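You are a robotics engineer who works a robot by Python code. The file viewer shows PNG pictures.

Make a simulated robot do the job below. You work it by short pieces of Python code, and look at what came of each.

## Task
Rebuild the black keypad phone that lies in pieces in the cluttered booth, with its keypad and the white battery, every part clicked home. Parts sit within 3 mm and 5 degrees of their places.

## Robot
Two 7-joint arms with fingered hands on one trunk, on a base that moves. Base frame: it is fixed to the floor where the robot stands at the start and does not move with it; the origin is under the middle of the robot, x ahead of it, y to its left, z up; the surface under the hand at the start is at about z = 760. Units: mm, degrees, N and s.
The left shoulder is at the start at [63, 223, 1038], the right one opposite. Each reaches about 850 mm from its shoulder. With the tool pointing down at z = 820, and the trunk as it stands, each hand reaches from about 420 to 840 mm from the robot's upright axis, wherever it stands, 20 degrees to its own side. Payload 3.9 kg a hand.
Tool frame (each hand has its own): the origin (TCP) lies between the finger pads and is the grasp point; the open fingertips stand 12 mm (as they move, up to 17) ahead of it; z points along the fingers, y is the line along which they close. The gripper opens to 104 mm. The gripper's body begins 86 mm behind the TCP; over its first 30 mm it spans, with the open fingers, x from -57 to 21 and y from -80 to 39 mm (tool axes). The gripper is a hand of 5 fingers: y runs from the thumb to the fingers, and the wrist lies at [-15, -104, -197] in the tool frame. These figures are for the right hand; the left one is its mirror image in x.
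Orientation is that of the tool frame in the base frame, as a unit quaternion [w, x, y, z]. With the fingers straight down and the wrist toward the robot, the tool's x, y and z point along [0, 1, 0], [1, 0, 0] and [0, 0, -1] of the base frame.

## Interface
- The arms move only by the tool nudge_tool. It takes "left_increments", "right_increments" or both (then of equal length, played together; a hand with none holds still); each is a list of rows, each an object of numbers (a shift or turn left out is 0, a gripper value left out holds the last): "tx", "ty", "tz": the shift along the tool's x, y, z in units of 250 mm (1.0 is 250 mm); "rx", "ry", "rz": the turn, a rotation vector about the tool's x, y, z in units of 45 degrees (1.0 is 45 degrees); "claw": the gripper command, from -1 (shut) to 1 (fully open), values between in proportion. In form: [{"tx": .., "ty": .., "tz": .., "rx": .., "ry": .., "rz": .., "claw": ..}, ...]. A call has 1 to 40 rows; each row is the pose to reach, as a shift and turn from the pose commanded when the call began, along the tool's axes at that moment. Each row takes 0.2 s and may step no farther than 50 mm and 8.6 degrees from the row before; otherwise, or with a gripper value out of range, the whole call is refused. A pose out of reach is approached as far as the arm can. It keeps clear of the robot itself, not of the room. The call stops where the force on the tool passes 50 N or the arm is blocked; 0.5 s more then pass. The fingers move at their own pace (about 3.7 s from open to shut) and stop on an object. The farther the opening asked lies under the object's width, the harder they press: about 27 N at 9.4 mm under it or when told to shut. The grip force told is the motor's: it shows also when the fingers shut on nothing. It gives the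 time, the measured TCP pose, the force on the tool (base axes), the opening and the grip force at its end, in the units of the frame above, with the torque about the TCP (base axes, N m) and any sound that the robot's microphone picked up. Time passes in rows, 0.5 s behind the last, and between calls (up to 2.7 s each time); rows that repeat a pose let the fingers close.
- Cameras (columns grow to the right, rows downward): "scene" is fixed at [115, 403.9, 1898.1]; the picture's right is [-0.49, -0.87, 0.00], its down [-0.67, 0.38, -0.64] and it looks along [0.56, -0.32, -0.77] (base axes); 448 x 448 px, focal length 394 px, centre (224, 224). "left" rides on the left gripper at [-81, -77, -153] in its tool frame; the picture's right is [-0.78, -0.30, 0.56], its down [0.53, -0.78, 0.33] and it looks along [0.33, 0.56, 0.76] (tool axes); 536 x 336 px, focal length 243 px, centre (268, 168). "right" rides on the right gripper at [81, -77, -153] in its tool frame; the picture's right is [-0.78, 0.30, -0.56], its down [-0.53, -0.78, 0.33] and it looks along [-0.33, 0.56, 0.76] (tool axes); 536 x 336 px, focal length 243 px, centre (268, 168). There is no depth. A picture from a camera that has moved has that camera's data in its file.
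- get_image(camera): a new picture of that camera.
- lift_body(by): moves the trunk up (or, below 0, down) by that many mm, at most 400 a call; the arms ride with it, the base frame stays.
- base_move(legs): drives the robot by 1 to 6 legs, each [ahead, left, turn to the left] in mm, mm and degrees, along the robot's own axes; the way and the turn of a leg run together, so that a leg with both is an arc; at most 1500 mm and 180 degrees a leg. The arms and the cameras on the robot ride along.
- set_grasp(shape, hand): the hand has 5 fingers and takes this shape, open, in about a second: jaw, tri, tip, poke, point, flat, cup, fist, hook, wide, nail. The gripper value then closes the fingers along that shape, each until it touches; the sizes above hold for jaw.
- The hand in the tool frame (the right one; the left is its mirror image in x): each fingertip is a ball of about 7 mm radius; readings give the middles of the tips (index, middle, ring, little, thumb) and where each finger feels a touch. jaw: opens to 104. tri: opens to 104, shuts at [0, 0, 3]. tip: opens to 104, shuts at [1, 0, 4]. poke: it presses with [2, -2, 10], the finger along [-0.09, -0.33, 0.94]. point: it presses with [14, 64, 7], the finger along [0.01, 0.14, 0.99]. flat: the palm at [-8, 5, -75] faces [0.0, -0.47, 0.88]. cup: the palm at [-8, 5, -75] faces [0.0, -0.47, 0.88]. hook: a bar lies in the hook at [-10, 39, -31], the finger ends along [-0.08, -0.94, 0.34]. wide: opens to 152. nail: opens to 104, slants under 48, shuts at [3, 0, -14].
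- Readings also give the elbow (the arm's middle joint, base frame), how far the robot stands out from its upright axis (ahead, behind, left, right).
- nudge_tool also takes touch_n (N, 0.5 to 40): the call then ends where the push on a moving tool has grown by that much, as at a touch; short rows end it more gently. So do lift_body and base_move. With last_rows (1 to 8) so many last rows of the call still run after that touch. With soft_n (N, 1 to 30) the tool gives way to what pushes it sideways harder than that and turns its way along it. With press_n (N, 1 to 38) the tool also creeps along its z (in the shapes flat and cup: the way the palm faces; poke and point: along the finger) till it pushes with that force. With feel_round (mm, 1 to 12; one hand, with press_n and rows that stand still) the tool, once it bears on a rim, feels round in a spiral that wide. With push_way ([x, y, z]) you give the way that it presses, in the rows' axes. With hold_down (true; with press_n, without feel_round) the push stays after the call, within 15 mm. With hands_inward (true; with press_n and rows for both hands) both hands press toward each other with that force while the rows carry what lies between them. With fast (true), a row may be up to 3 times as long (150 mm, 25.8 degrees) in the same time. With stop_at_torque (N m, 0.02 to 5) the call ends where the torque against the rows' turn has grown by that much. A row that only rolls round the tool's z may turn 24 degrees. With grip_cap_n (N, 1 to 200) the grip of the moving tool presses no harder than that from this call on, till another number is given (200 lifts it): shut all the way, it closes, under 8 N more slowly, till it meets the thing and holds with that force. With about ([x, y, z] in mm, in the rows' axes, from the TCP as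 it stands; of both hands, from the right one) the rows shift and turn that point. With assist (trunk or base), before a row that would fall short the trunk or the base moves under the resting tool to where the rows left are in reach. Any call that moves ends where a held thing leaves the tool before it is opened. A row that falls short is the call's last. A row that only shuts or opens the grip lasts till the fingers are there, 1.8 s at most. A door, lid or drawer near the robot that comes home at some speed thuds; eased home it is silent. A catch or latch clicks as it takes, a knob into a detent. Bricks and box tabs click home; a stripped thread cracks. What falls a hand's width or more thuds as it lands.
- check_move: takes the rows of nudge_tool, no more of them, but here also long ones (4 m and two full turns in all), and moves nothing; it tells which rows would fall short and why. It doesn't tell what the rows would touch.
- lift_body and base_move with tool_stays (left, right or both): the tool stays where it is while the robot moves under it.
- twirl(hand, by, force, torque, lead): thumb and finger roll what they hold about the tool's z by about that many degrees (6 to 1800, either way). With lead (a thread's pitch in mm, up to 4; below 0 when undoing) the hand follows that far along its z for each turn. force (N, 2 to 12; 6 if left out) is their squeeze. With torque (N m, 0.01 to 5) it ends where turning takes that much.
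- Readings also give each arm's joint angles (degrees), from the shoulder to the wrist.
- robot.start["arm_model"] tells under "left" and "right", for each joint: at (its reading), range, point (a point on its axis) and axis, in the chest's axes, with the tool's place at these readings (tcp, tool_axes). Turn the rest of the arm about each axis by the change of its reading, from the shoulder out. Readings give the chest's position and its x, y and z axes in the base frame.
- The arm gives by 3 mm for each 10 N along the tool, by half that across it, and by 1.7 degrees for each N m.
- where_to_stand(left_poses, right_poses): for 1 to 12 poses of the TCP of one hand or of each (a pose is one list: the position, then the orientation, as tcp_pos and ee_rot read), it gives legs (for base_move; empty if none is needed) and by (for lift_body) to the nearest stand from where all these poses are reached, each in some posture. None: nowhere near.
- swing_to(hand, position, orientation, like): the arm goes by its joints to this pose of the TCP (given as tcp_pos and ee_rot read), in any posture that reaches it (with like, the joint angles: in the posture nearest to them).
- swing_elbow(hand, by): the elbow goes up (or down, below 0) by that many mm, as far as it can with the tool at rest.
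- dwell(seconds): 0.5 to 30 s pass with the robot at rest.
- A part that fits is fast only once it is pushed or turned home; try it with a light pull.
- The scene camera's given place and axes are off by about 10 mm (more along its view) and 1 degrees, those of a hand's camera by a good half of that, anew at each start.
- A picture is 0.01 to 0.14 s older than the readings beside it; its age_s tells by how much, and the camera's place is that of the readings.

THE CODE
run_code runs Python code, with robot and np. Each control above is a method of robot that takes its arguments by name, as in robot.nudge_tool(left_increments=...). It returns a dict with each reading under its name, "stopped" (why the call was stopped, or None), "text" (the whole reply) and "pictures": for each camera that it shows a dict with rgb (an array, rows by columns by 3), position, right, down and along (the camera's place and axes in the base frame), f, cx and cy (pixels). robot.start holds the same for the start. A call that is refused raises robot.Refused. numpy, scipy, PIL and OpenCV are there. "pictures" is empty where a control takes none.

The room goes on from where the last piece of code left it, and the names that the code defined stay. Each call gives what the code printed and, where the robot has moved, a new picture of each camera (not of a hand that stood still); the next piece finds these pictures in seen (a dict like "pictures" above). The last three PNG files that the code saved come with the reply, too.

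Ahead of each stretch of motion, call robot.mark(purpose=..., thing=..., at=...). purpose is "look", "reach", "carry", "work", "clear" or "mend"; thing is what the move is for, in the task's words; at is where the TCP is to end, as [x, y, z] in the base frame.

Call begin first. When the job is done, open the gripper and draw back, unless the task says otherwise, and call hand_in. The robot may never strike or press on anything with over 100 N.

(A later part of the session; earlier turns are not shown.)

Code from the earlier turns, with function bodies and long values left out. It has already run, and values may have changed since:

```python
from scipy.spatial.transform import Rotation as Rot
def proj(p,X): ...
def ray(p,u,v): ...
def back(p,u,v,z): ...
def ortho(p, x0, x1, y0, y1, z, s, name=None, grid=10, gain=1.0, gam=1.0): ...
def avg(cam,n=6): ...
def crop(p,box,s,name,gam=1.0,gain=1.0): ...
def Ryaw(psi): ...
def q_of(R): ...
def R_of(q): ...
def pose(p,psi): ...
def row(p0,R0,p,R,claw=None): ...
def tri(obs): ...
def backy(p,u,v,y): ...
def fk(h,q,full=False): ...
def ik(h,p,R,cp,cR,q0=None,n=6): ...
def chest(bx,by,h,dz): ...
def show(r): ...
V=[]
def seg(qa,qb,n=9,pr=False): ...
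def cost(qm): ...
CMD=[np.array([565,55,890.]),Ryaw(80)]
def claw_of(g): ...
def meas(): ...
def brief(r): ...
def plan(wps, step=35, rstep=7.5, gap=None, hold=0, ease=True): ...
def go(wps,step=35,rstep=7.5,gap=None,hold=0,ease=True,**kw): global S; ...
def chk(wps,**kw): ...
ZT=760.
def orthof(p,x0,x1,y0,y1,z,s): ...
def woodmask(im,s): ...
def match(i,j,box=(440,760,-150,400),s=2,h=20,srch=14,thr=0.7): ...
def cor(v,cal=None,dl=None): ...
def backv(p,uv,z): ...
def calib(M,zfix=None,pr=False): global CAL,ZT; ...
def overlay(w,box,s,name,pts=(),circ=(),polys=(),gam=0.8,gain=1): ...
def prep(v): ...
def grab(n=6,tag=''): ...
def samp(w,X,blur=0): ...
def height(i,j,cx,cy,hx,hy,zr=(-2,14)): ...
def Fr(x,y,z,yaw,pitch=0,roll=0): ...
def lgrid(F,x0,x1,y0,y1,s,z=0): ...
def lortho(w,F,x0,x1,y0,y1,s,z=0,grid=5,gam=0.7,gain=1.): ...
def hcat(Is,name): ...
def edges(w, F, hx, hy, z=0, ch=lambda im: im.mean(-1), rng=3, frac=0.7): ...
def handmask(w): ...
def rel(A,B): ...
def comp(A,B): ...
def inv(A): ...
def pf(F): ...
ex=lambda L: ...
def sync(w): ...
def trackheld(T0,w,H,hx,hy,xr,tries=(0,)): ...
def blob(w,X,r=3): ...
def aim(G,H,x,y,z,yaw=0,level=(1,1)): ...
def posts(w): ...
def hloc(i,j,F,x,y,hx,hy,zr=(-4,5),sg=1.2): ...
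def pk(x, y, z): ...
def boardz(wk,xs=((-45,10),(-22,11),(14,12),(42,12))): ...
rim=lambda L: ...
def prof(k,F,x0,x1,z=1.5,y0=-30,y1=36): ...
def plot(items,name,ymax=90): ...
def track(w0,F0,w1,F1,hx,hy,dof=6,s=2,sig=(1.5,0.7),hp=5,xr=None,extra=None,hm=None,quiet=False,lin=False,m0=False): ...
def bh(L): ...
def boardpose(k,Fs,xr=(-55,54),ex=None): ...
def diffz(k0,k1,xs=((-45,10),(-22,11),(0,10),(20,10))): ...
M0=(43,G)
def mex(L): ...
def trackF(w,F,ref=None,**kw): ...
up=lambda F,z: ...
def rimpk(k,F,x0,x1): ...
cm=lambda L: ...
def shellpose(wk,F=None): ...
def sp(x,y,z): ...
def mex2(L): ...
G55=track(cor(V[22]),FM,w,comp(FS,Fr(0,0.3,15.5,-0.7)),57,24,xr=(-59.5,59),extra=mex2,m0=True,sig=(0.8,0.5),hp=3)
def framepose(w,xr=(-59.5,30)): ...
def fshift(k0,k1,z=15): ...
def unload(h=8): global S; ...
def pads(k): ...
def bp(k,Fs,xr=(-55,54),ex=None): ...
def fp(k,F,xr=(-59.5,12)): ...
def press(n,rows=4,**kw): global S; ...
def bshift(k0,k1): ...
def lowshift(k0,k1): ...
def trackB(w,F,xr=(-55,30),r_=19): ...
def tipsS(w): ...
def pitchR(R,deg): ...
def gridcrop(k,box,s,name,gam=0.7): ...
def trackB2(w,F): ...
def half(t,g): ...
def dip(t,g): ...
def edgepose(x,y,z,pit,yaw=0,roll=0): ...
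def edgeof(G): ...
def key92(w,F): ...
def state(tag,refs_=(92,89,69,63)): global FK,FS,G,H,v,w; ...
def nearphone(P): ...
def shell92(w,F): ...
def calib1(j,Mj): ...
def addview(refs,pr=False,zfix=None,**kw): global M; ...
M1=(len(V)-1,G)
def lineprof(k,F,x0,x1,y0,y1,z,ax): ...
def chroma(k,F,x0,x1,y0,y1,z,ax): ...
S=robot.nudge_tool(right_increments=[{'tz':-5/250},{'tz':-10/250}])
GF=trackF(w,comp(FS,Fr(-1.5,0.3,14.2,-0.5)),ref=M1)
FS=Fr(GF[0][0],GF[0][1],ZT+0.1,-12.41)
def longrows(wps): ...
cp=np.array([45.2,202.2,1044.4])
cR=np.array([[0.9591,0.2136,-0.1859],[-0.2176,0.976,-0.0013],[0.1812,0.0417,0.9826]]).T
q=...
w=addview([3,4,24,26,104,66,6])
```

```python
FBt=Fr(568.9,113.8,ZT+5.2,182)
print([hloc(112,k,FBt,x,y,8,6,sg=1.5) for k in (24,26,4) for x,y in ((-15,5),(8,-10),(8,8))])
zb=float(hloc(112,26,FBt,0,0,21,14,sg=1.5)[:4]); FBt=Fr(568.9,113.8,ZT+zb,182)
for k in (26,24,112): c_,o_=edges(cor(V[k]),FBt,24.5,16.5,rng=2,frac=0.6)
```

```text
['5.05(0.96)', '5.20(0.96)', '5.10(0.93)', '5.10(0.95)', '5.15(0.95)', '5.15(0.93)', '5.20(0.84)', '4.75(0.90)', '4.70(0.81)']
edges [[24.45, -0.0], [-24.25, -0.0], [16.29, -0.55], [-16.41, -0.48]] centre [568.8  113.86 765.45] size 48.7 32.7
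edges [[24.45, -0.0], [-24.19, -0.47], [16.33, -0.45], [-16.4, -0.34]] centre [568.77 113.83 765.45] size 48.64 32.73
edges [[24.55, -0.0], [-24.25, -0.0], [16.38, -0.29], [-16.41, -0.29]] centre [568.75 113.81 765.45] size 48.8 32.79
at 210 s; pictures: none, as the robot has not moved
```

```python
FBt=Fr(568.77,113.83,765.45,181.7); A0_=(112,FBt)
go([([571.2,114.1,766],-88.3,8),([571.2,114.1,757.5],-88.3,5)],gap=40)
press(3,rows=3)
S=robot.nudge_tool(right_increments=[{'claw':-1}]*3,press_n=3,grip_cap_n=7); brief(S)
v=grab(8,tag='battery shut'); w=addview([112,24,26,4]); sync(w)
def trackA(w,F,ref=None,**kw):
    ref=ref or A0_
    return track(cor(V[ref[0]]),ref[1],w,F,23.3,15.3,m0=True,sig=(2,1,0.6),hp=4,extra=lambda L:~((L[...,0]>19)&(L[...,1]>10.5)),**kw)
G=trackA(w,FBt); print(pf(G),'tcp in battery',rel(G,(w['tcp'],w['R']))[0])
G=trackA(w,FBt,dof=3); print(pf(G)); H=rel((w['tcp'],w['R']),G)
crop(w,(200,140,340,280),7,'a.png',0.7);
```

```text
stopped: None | clock: 211.9 | tcp_pos: [571.6, 112.1, 758.8] | ee_rot: [0.001, 1.0, 0.015, 0.001] | ft_force: [-0.2, 0.1, 0.2] | moment: [0.04, 0.02, -0.02] | finger_gap: 40.9 | grip_force: 0.0 | fingertips: [[1.2, 26.6, -14.4], [-8.9, -4.2, -47.1], [-24.5, -7.1, -55.4], [-35.7, -8.0, -61.0], [1.3, -28.4, -15.4]] | joint angles: [106.7, 23.0, -114.0, 87.1, 86.3, -104.3, 163.2] | elbow: [452.8, -50.8, 1062.7] | right joints allow a turn about the tool's z of: [10.0, -140.0]
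stopped: None | clock: 213.0 | tcp_pos: [571.6, 112.3, 755.5] | ee_rot: [0.001, 1.0, 0.015, 0.0] | ft_force: [0.5, 1.0, -0.8] | mean force: [0.09, -0.1, -0.2] | moment: [0.0, 0.02, -0.02] | finger_gap: 41.0 | grip_force: 0.0 | fingertips: [[1.2, 26.6, -14.4], [-8.9, -4.2, -47.1], [-24.5, -7.1, -55.4], [-35.7, -8.0, -61.0], [1.3, -28.4, -15.4]] | joint angles: [106.4, 23.0, -114.1, 87.0, 86.0, -104.0, 163.2] | elbow: [453.6, -48.2, 1059.9] | right joints allow a turn about the tool's z of: [10.0, -140.0]
stopped: None | clock: 215.2 | tcp_pos: [573.5, 113.5, 754.8] | ee_rot: [0.001, 1.0, 0.015, 0.001] | ft_force: [-0.6, 0.2, 3.2] | mean force: [-0.46, 0.02, 3.9] | moment: [-0.03, -0.01, 0.03] | finger_gap: 28.6 | grip_force: 6.8 | fingertips: [[2.7, 21.9, -14.0], [-9.0, -2.7, -58.0], [-25.2, -5.0, -64.8], [-36.6, -5.6, -69.9], [2.3, -23.0, -15.6]] | touch: [[-1.3, 16.0, -9.1], -, -, -, [-1.1, -18.2, -8.1]] | joint angles: [106.3, 22.9, -114.0, 86.7, 86.0, -104.1, 163.1] | elbow: [454.4, -50.3, 1061.6] | right joints allow a turn about the tool's z of: [10.0, -140.0]
view 113 n 156 px 0.045 tcp [571.91 113.54 754.91] cmd [571.2 114.1 757.5] dl [ 0.1   0.2  -0.01 -1.05 -0.44  0.04] psi -88.28
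ncc 0.87 [567.86 113.32 763.84] ypr [-179.54   -2.24   -0.23] tcp in battery [-4.4  -0.16 -8.76]
ncc 0.868 [568.83 114.19 765.45] ypr [-178.44    0.      0.  ]
at 215 s; pictures: scene, right, a.png
```

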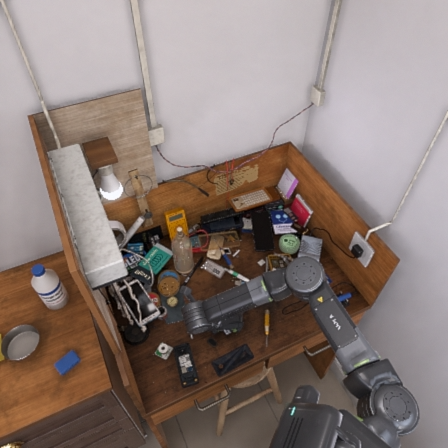

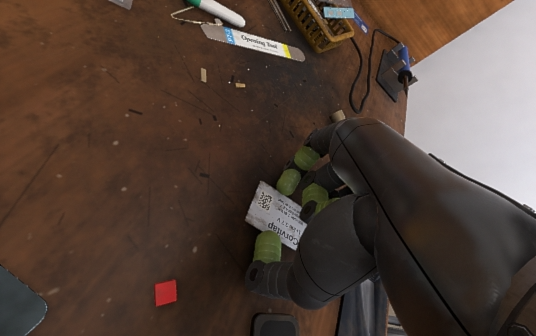

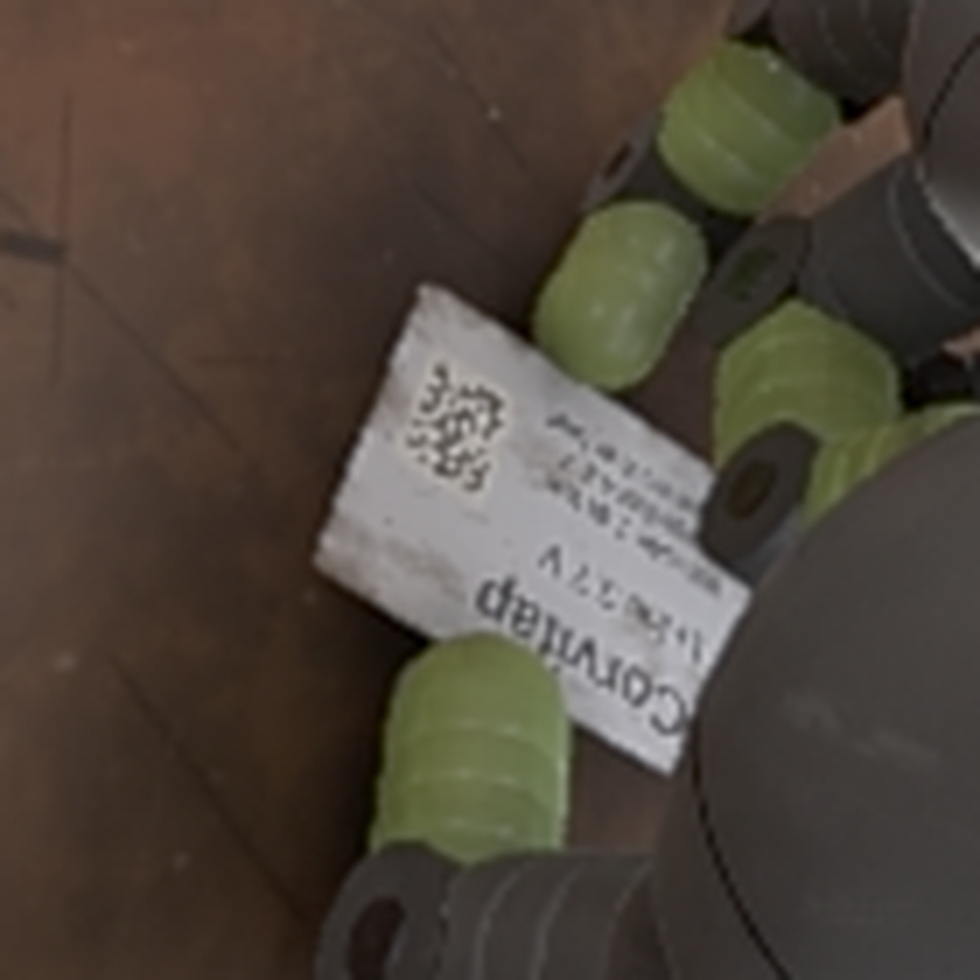

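```python
A1_=(113,G)
robot.mark(purpose='carry',thing='white battery',at=sp(-1,0,769).tolist())
go([(CMD[0]+[0,0,17],-88.3,9),([556,160,800],-35),([535,240,802],35),(sp(-1,0,781),77.8)],step=30,rstep=8.3)
v=grab(10,tag='battery over bay'); w=addview([63,106,107,111,102]); sync(w)
G=trackA(w,comp((w['tcp'],w['R']),H),ref=A1_); print(pf(rel(FS,G))); H=rel((w['tcp'],w['R']),G)
def trackP(w,F=None,dof=3):
    return track(cor(V[111]),GF111,w,F or GF,57,24,xr=(-59.5,-26),extra=mex2,m0=True,sig=(1.5,0.8,0.5),hp=3,dof=dof)
GF111=trackF(cor(V[111]),Fr(GF[0][0],GF[0][1],ZT+14.3,-12.41),ref=M1,dof=3); GF=GF111; print(pf(GF111))
print(pf(trackP(w)))
crop(w,(170,130,340,300),6,'a.png',0.6);
```

```text
stopped: None | clock: 220.3 | tcp_pos: [523.3, 280.6, 777.9] | ee_rot: [0.003, 0.105, 0.994, 0.0] | ft_force: [0.0, -1.2, 0.7] | moment: [0.01, 0.0, -0.02] | finger_gap: 28.1 | grip_force: 6.9 | fingertips: [[2.1, 21.4, -13.5], [-8.3, -1.5, -58.3], [-24.6, -3.7, -66.5], [-36.3, -5.8, -70.7], [2.3, -23.0, -15.6]] | touch: [[0.2, 16.0, -7.8], -, -, -, [-1.1, -18.6, -8.0]] | joint angles: [115.4, 30.1, -120.9, 102.0, 96.8, -27.9, 2.3] | elbow: [441.5, -96.0, 1103.4] | right joints allow a turn about the tool's z of: [0.0, -160.0]
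view 114 n 157 px 0.034 tcp [522.75 280.18 779.05] cmd [522.55 280.3  781.  ] dl [ 0.04  0.04  0.03 -0.29 -0.32  0.76] psi 78.0
ncc 0.926 [ 2.17 -0.71 28.74] ypr [ 0.24 -3.9  -0.47]
ncc 0.971 [523.59 280.21 774.6 ] ypr [-12.33   0.     0.  ]
ncc 0.97 [523.59 280.18 774.6 ] ypr [-12.26   0.     0.  ]
at 220 s; pictures: scene, right, a.png
```

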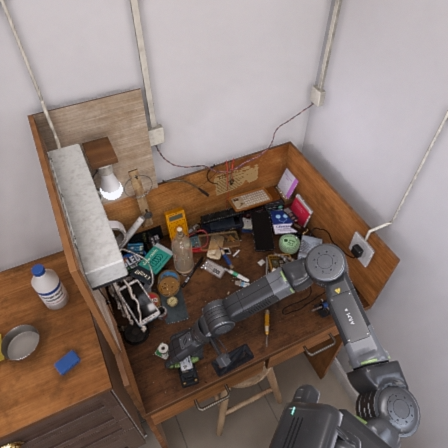

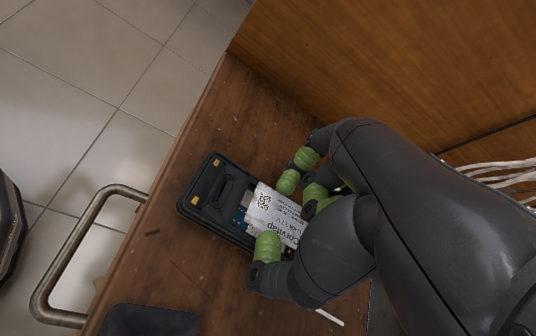

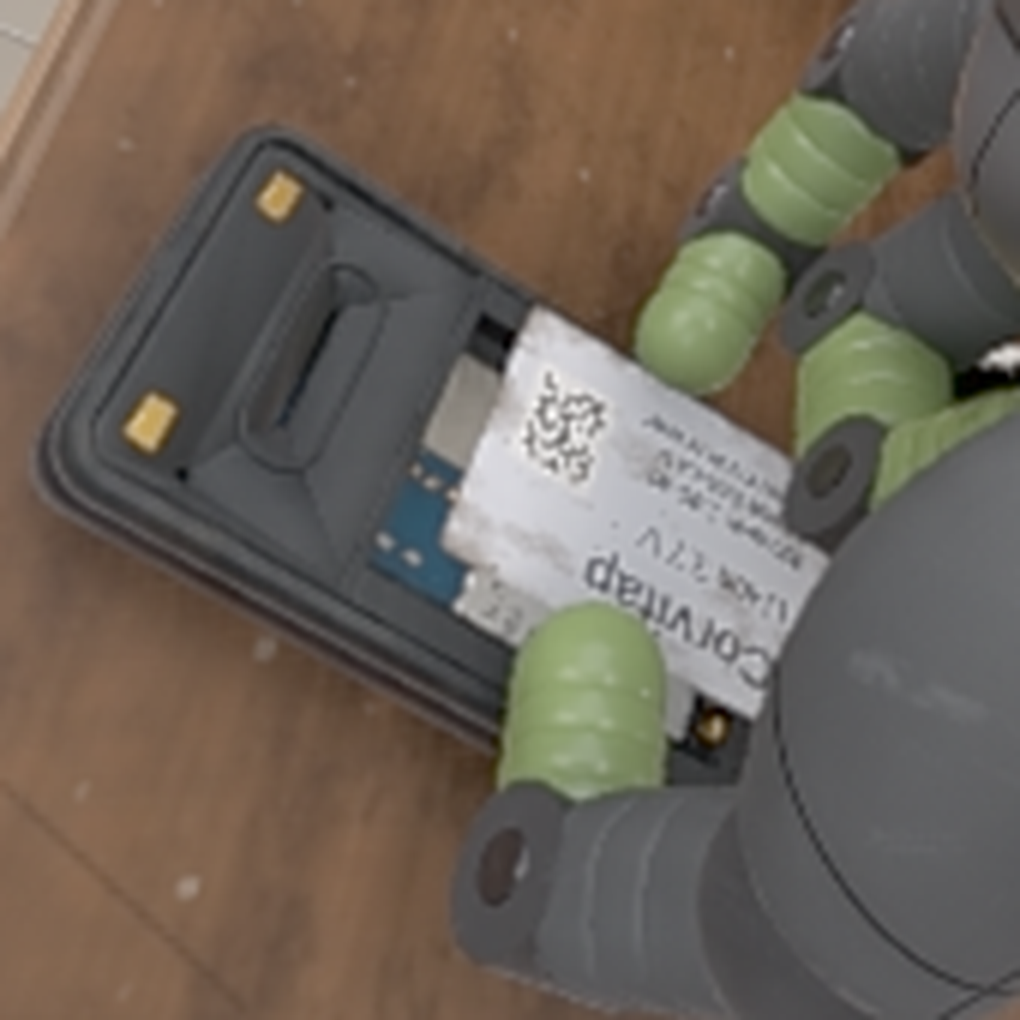

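```python
FS=Fr(523.59,280.2,ZT+0.1,-12.3)
T_=comp(comp(FS,Fr(2.0,0,21,0,-0.8,0)),inv(H)); print(T_[0])
go([T_],step=4)
v=grab(10,tag='battery near'); w=addview([63,107,111,102,114]); sync(w)
G=trackA(w,comp((w['tcp'],w['R']),H),ref=A1_); print(pf(rel(FS,G))); H=rel((w['tcp'],w['R']),G)
print(pf(rel(FS,trackP(w))))
crop(w,(170,130,340,300),6,'a.png',0.6);
```

```text
[522.29 281.23 771.49]
stopped: None | clock: 221.2 | tcp_pos: [520.4, 281.8, 771.8] | ee_rot: [-0.023, 0.105, 0.994, 0.008] | ft_force: [0.0, -1.0, -0.5] | moment: [0.03, 0.0, -0.02] | finger_gap: 28.1 | grip_force: 7.1 | fingertips: [[2.1, 21.4, -13.5], [-8.3, -1.5, -58.3], [-24.6, -3.7, -66.5], [-36.3, -5.8, -70.7], [2.3, -23.0, -15.6]] | touch: [[0.1, 16.1, -8.4], -, -, -, [-1.3, -17.3, -7.1]] | joint angles: [112.2, 31.0, -118.7, 100.1, 101.2, -28.6, -2.6] | elbow: [445.2, -95.8, 1089.1] | right joints allow a turn about the tool's z of: [0.0, -160.0]
view 115 n 169 px 0.031 tcp [520.97 281.67 771.38] cmd [522.29 281.23 771.49] dl [-0.02 -0.09  0.06  0.45  0.05  0.32] psi 78.03
ncc 0.928 [ 0.61  0.16 20.85] ypr [ 0.28 -0.63  0.18]
ncc 0.968 [ 0.01  0.   14.2 ] ypr [0.01 0.   0.  ]
at 221 s; pictures: scene, right, a.png
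```

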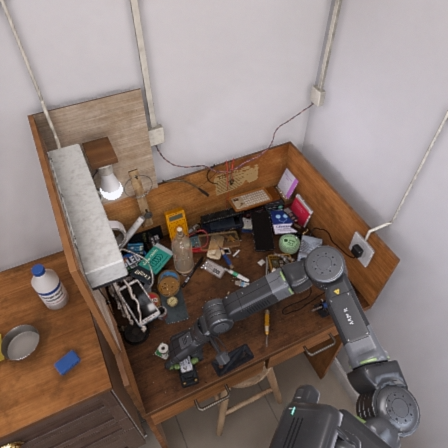

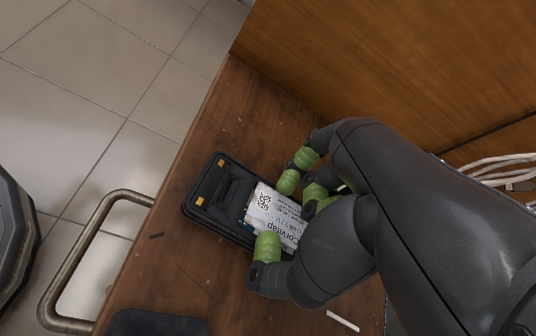

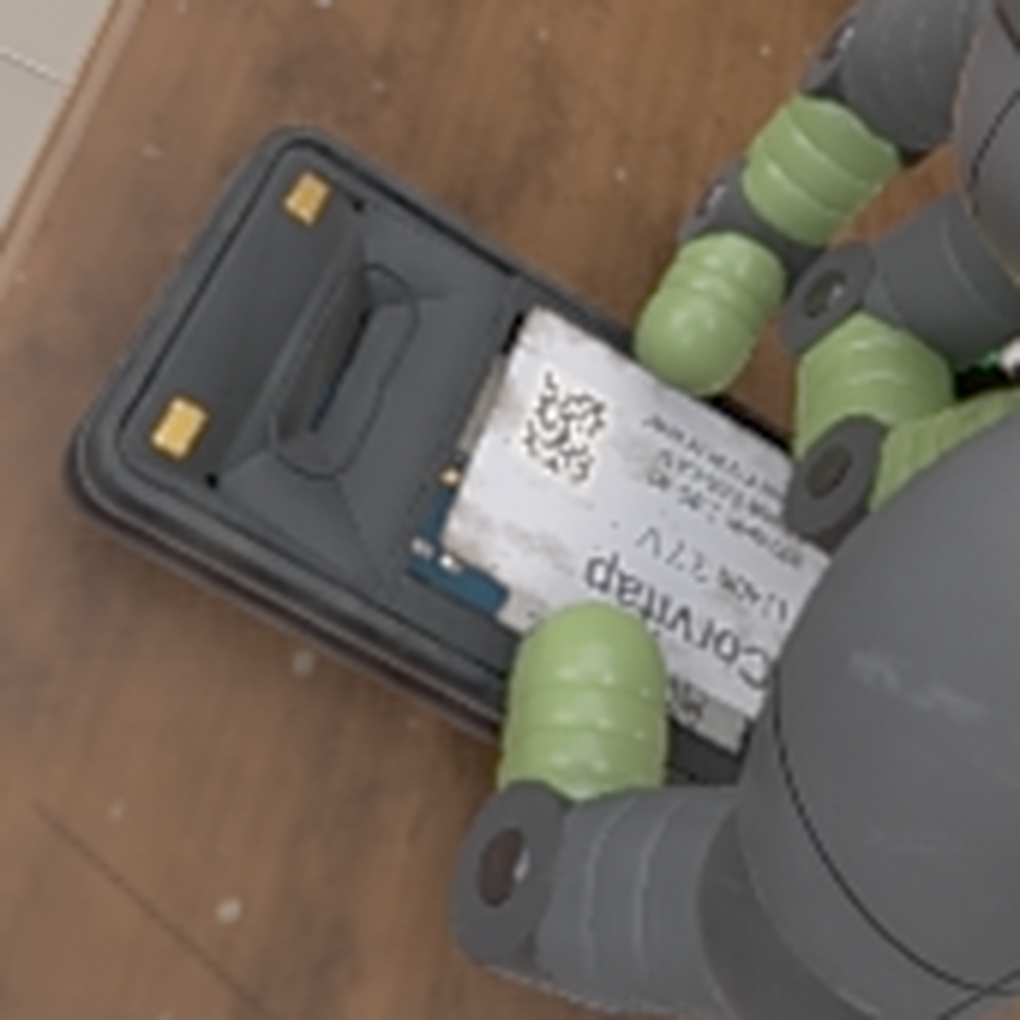

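```python
go([(CMD[0]+FS[1]@[1.4,-0.15,-0.6],CMD[1]),(CMD[0]+FS[1]@[1.4,-0.15,-2.1],CMD[1])],step=1.6,ease=False)
v=grab(10,tag='battery at mouth'); w=addview([63,107,111,102,115]); sync(w)
G=trackA(w,comp((w['tcp'],w['R']),H),ref=A1_); print(pf(rel(FS,G))); H=rel((w['tcp'],w['R']),G)
print(pf(rel(FS,trackP(w))))
crop(w,(170,130,340,300),6,'a.png',0.6);
```

```text
stopped: None | clock: 222.0 | tcp_pos: [522.6, 280.8, 768.7] | ee_rot: [-0.023, 0.106, 0.994, 0.008] | ft_force: [0.6, 0.8, 1.4] | moment: [-0.01, 0.03, -0.01] | finger_gap: 28.5 | grip_force: 6.8 | fingertips: [[1.3, 19.7, -14.2], [-8.3, -1.5, -58.3], [-24.6, -3.7, -66.5], [-36.3, -5.8, -70.7], [2.3, -23.9, -14.3]] | touch: [[-1.4, 15.4, -8.9], -, -, -, [-1.1, -19.0, -6.3]] | joint angles: [111.8, 31.2, -118.5, 99.8, 101.3, -28.6, -3.2] | elbow: [441.8, -98.8, 1086.6] | right joints allow a turn about the tool's z of: [0.0, -160.0]
view 116 n 166 px 0.031 tcp [522.68 280.55 769.63] cmd [522.31 281.23 769.28] dl [-0.04  0.02  0.06  0.17 -0.36  0.4 ] psi 77.98
ncc 0.931 [ 2.21 -1.81 19.29] ypr [-0.62 -3.42  4.33]
ncc 0.972 [ 0.   -0.21 14.2 ] ypr [0.25 0.   0.  ]
at 222 s; pictures: scene, a.png
```

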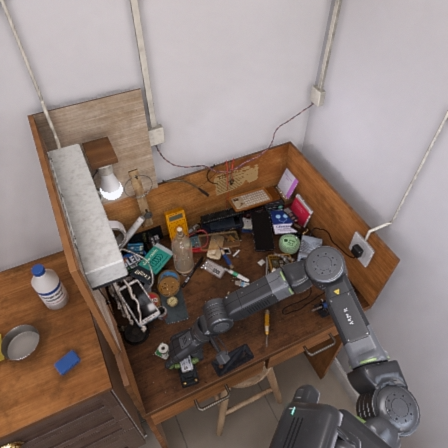

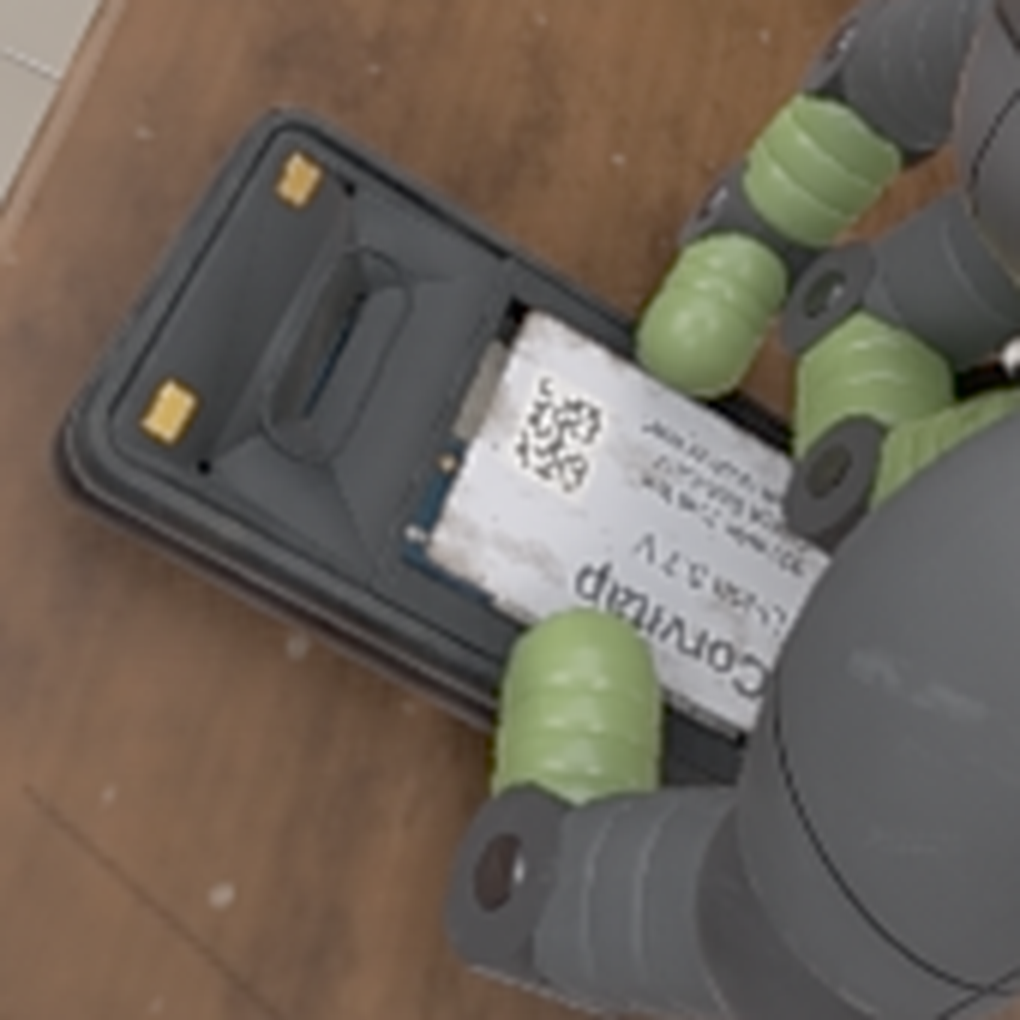

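```python
go([(CMD[0]+FS[1]@[-0.2,0.9,0.5],CMD[1])],step=1.6,ease=False)
v=grab(10,tag='battery at mouth2'); w=addview([63,107,111,102,115]); sync(w)
G=trackA(w,comp((w['tcp'],w['R']),H),ref=A1_); H=rel((w['tcp'],w['R']),G)
GF=trackP(w); FS=Fr(GF[0][0],GF[0][1],ZT+0.1,Rot.from_matrix(GF[1]).as_euler('ZYX',degrees=True)[0]); print(pf(FS)); print(pf(rel(FS,G)))
crop(w,(170,130,340,300),6,'a.png',0.6);
```

```text
stopped: None | clock: 222.6 | tcp_pos: [521.9, 282.0, 770.1] | ee_rot: [-0.023, 0.106, 0.994, 0.007] | ft_force: [0.1, -0.3, 1.1] | moment: [-0.02, 0.01, 0.01] | finger_gap: 28.5 | grip_force: 6.8 | fingertips: [[1.3, 19.7, -14.2], [-8.3, -1.5, -58.3], [-24.6, -3.7, -66.5], [-36.3, -5.8, -70.7], [2.3, -23.9, -14.3]] | touch: [[-1.9, 15.4, -9.2], -, -, -, [-1.1, -19.4, -7.0]] | joint angles: [111.8, 30.9, -118.4, 99.5, 101.4, -28.8, -3.1] | elbow: [443.8, -95.2, 1085.5] | right joints allow a turn about the tool's z of: [0.0, -160.0]
view 117 n 166 px 0.027 tcp [523.15 281.63 769.63] cmd [522.68 281.47 770.13] dl [ 0.04 -0.02  0.02  0.78 -0.7  -0.18] psi 77.95
ncc 0.931 ncc 0.974 [523.79 280.07 760.4 ] ypr [-12.03   0.     0.  ]
[ 2.03 -0.73 19.59] ypr [-0.54 -2.79  4.47]
at 223 s; pictures: scene, a.png
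```

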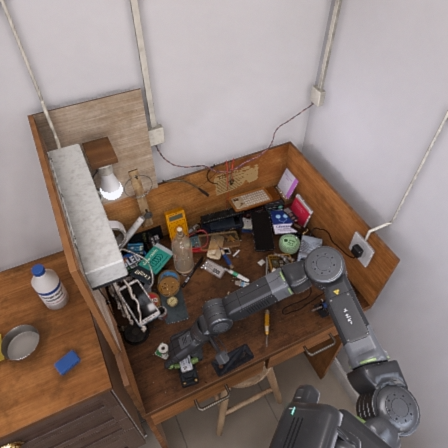

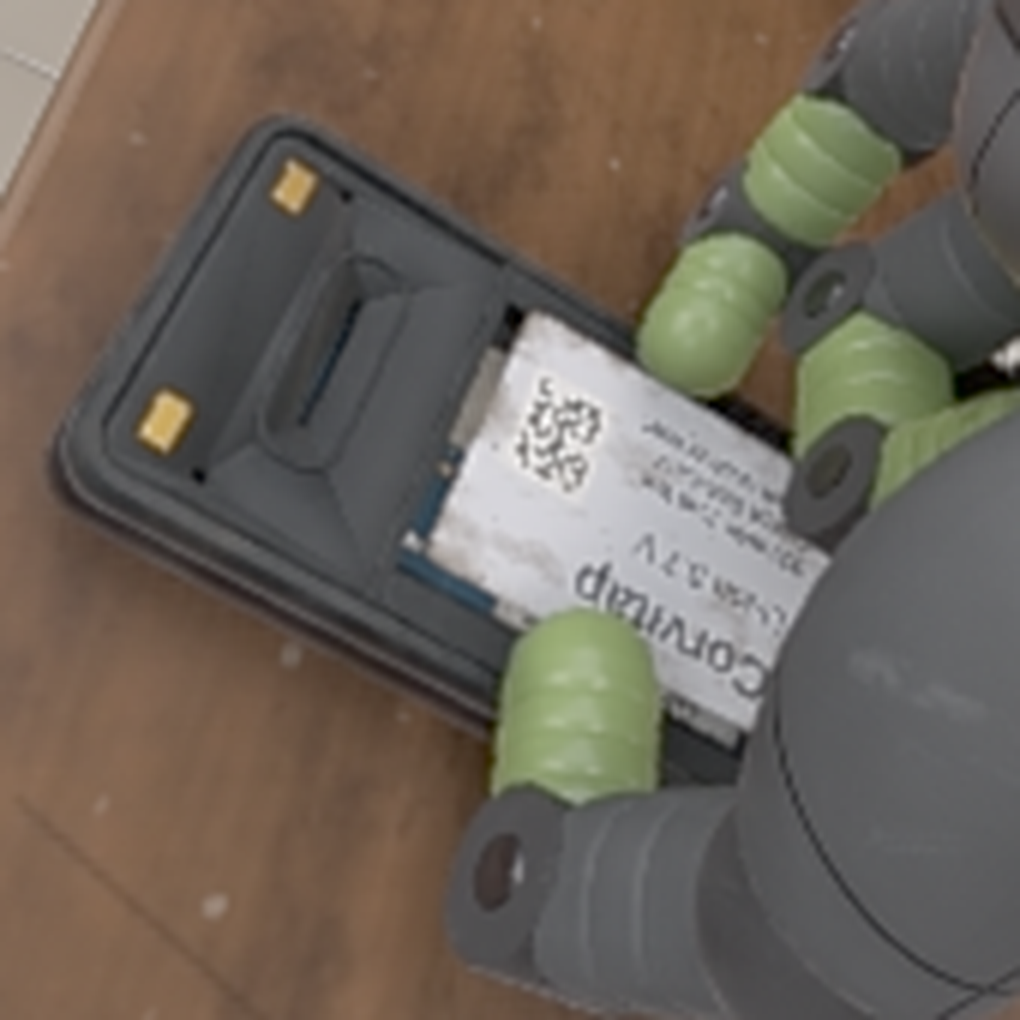

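```python
go([(CMD[0],CMD[1])],gap=37,hold=1)
v=grab(10,tag='battery released'); w=addview([63,107,111,102,115]); sync(w)
def updP(w):
    global GF,FS
    GF=trackP(w); FS=Fr(GF[0][0],GF[0][1],ZT+0.1,Rot.from_matrix(GF[1]).as_euler('ZYX',degrees=True)[0]); print('phone',pf(FS))
updP(w)
G=trackA(w,comp(FS,Fr(2,0,15.5,0)),ref=A1_); print(pf(rel(FS,G)))
crop(w,(170,130,340,300),6,'a.png',0.6);
```

```text
stopped: None | clock: 224.2 | tcp_pos: [522.9, 283.3, 769.7] | ee_rot: [-0.024, 0.106, 0.994, 0.007] | ft_force: [0.9, 0.1, -0.5] | mean force: [0.03, 0.05, -0.02] | moment: [0.01, 0.03, 0.02] | finger_gap: 37.5 | grip_force: 0.0 | fingertips: [[2.1, 26.4, -14.2], [-9.1, -2.5, -48.3], [-25.0, -6.9, -55.5], [-36.1, -8.3, -63.0], [0.9, -25.4, -14.9]] | joint angles: [111.7, 30.7, -118.4, 99.4, 101.5, -28.9, -3.1] | elbow: [442.2, -93.9, 1083.7] | right joints allow a turn about the tool's z of: [0.0, -160.0]
view 118 n 164 px 0.029 tcp [523.4  282.5  769.54] cmd [523.15 281.63 769.63] dl [-0.01  0.02  0.04  0.25 -0.67 -0.27] psi 77.92
ncc 0.969 phone [523.82 280.18 760.4 ] ypr [-12.02   0.     0.  ]
ncc 0.924 [ 2.77  0.19 15.24] ypr [-0.17  0.38 -0.07]
at 224 s; pictures: scene, right, a.png
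```

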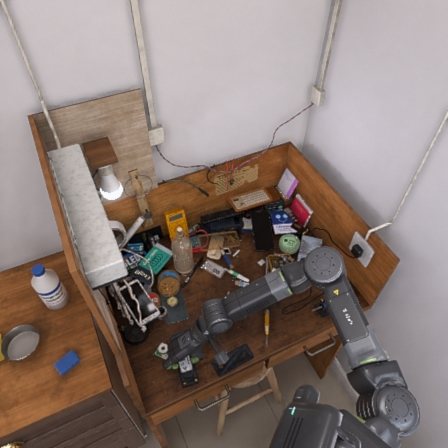

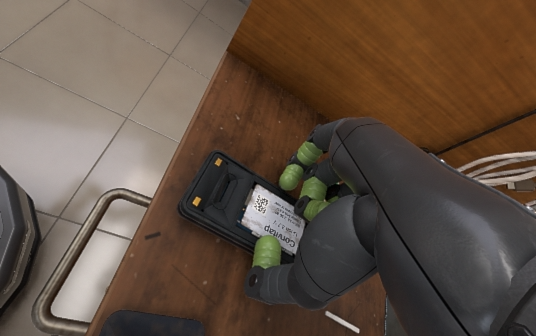

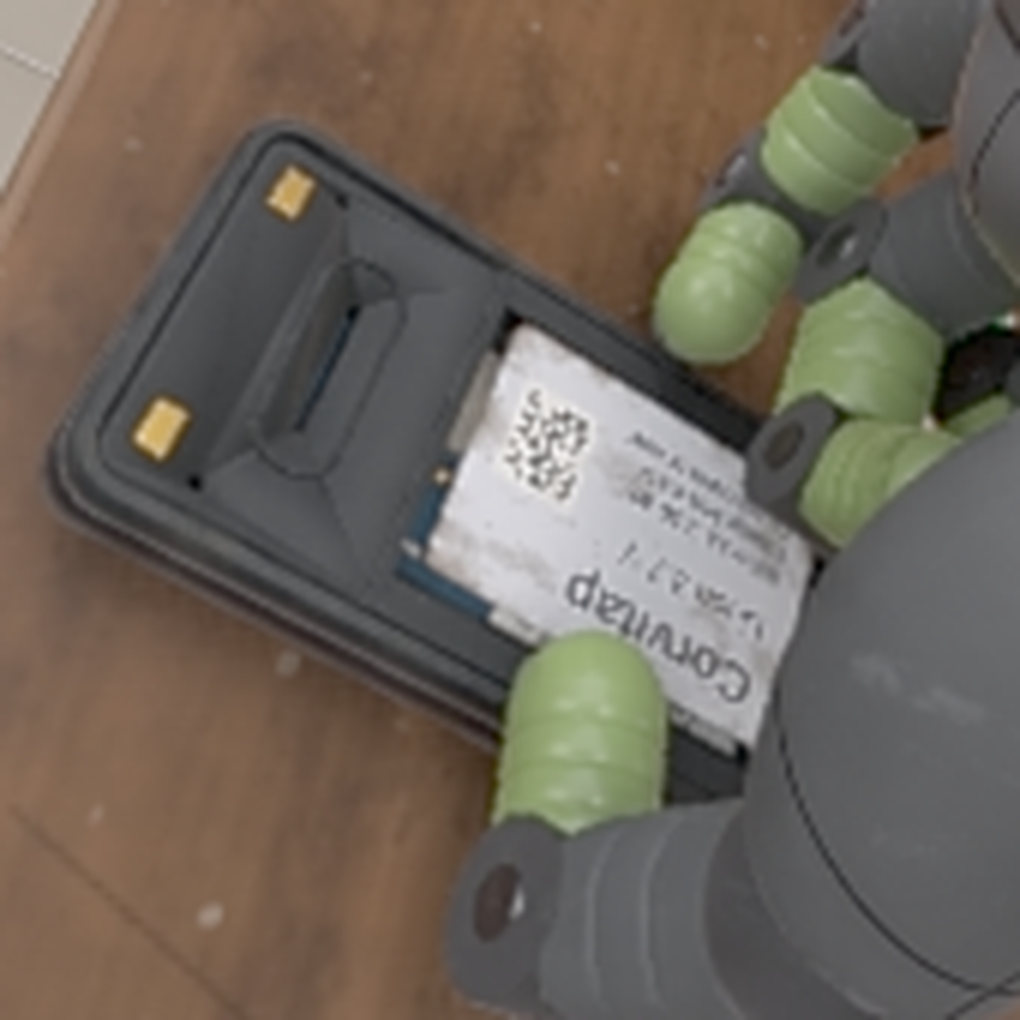

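```python
robot.mark(purpose='work',thing='white battery',at=sp(6.5,0,766).tolist())
A2_=(len(V)-1,G); GAfloat=rel(FS,G)
go([(sp(2,0,775),CMD[1])],step=6)
go([(sp(6.5,0,773.5),78)],step=2,gap=0,hold=2,grip_cap_n=12)
press(12,rows=6)
v=grab(10,tag='battery press'); w=addview([63,107,111,102,115])
updP(w)
G=track(cor(V[A2_[0]]),A2_[1],w,comp(FS,Fr(2.7,0.2,14,0)),0,15.3,xr=(-23.3,-8),dof=3,m0=True,sig=(1.5,0.7),hp=4); print(pf(rel(FS,G)))
crop(w,(170,130,340,300),6,'a.png',0.6);
```

```text
stopped: None | clock: 225.0 | tcp_pos: [525.2, 279.2, 774.2] | ee_rot: [-0.024, 0.106, 0.994, 0.007] | ft_force: [-0.5, -1.5, -0.1] | moment: [-0.01, -0.02, 0.01] | finger_gap: 37.5 | grip_force: 0.0 | fingertips: [[2.1, 26.4, -14.2], [-9.1, -2.5, -48.3], [-24.9, -7.1, -55.2], [-37.3, -7.9, -62.4], [0.9, -25.4, -14.9]] | joint angles: [112.9, 31.2, -118.7, 99.7, 103.1, -29.0, -4.3] | elbow: [440.8, -98.2, 1092.1] | right joints allow a turn about the tool's z of: [0.0, -160.0]
stopped: None | clock: 226.6 | tcp_pos: [529.5, 278.0, 774.7] | ee_rot: [0.0, 0.105, 0.994, 0.0] | ft_force: [1.1, -0.3, 0.3] | mean force: [-0.14, -0.19, -0.09] | moment: [-0.01, 0.0, -0.03] | finger_gap: 6.1 | grip_force: 0.0 | fingertips: [[3.7, 6.3, -13.2], [-9.1, -2.5, -48.3], [-24.9, -7.1, -55.2], [-37.3, -7.9, -62.4], [2.0, -13.3, -15.1]] | joint angles: [114.5, 30.4, -120.6, 100.3, 99.0, -28.1, -0.9] | elbow: [441.4, -93.6, 1097.5] | right joints allow a turn about the tool's z of: [0.0, -160.0]
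stopped: None | clock: 228.4 | tcp_pos: [530.1, 280.3, 766.5] | ee_rot: [0.001, 0.105, 0.994, 0.005] | ft_force: [-0.3, 0.0, 11.4] | mean force: [-0.23, -0.08, 8.41] | moment: [0.12, 0.06, -0.02] | finger_gap: 0.0 | grip_force: 11.9 | fingertips: [[4.3, 3.4, -14.8], [-9.3, -3.1, -56.5], [-25.0, -6.5, -63.8], [-36.5, -6.2, -68.6], [2.3, -6.2, -15.7]] | touch: [[5.0, 0.1, -9.7], -, -, -, -] | joint angles: [113.2, 30.1, -120.6, 99.7, 98.0, -27.0, -0.7] | elbow: [444.2, -94.0, 1091.6] | right joints allow a turn about the tool's z of: [0.0, -160.0]
view 119 n 165 px 0.033 tcp [530.3  280.17 766.7 ] cmd [530.18 278.83 773.5 ] dl [ 0.02  0.07  0.01 -0.33 -0.28 -0.36] psi 77.91
ncc 0.973 phone [523.81 280.11 760.4 ] ypr [-12.1   0.    0. ]
ncc 0.972 [ 3.24  1.01 14.  ] ypr [0.17 0.   0.  ]
at 228 s; pictures: scene, right, a.png
```

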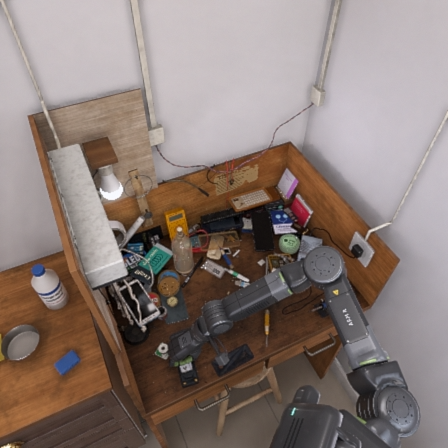

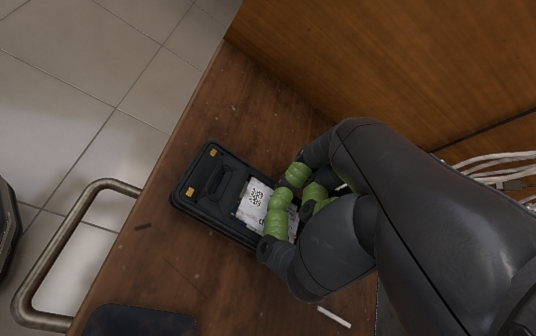

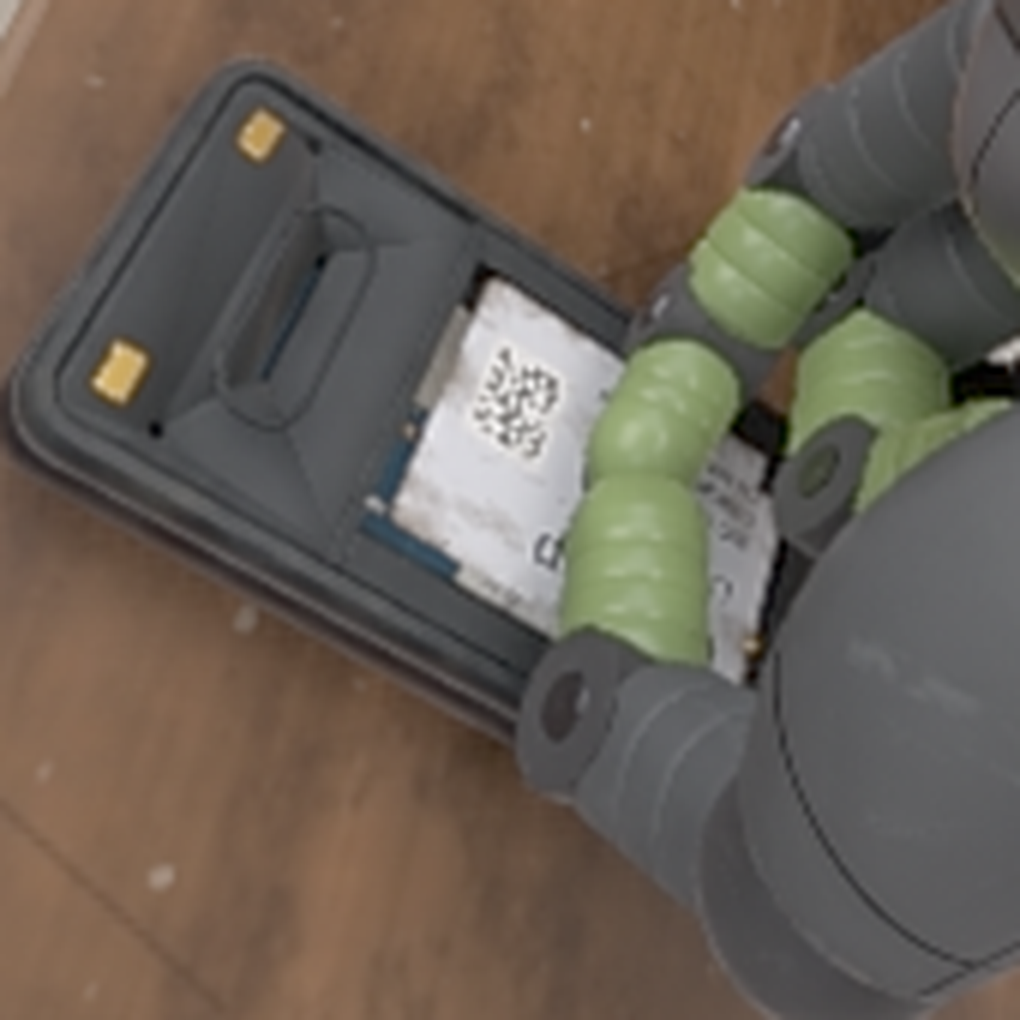

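```python
press(24,rows=5)
v=grab(10,tag='battery press 24'); w=addview([63,107,111,102,119])
updP(w)
G=track(cor(V[A2_[0]]),A2_[1],w,comp(FS,Fr(3.2,1,14,0)),0,15.3,xr=(-23.3,-8),dof=3,m0=True,sig=(1.5,0.7),hp=4); print(pf(rel(FS,G)))
F55=Fr(G55[0][0],G55[0][1],G55[0][2],-9.5)
F104=Fr(693.01,151.26,765.72,-12.95)
hcat([lortho(cor(V[k]),G_,-30,36,-26,26,12,z=0,gam=0.42) for k,G_ in ((104,F104),(18,M0[1]))],'c.png')
hcat([lortho(cor(V[k]),up(FS,14.2),-30,36,-26,26,12,z=0,gam=0.5) for k in (118,120)],'b.png')
crop(cor(V[104]),(225,165,315,270),11,'a.png',0.4);
```

```text
stopped: None | clock: 229.5 | tcp_pos: [530.8, 280.3, 765.0] | ee_rot: [0.002, 0.105, 0.994, 0.008] | ft_force: [-0.8, -3.2, 23.4] | mean force: [-0.75, -2.43, 20.23] | moment: [0.14, 0.12, 0.03] | finger_gap: 0.0 | grip_force: 12.0 | fingertips: [[4.6, 2.2, -15.7], [-8.5, -2.1, -58.8], [-25.5, -4.7, -65.7], [-36.7, -5.5, -71.7], [2.1, -8.3, -16.9]] | touch: [[4.1, 0.7, -10.4], -, -, -, -] | joint angles: [112.6, 30.1, -120.3, 99.3, 97.9, -26.7, -1.1] | elbow: [445.2, -91.5, 1088.6] | right joints allow a turn about the tool's z of: [0.0, 0.0]
view 120 n 171 px 0.032 tcp [530.7  280.92 765.89] cmd [530.18 278.83 773.5 ] dl [ 0.08  0.1  -0.02 -0.71  0.55  0.55] psi 77.9
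ncc 0.976 phone [523.82 280.12 760.4 ] ypr [-12.1   0.    0. ]
ncc 0.962 [ 3.31  1.13 14.  ] ypr [0.08 0.   0.  ]
at 230 s; pictures: scene, c.png, b.png, a.png
```

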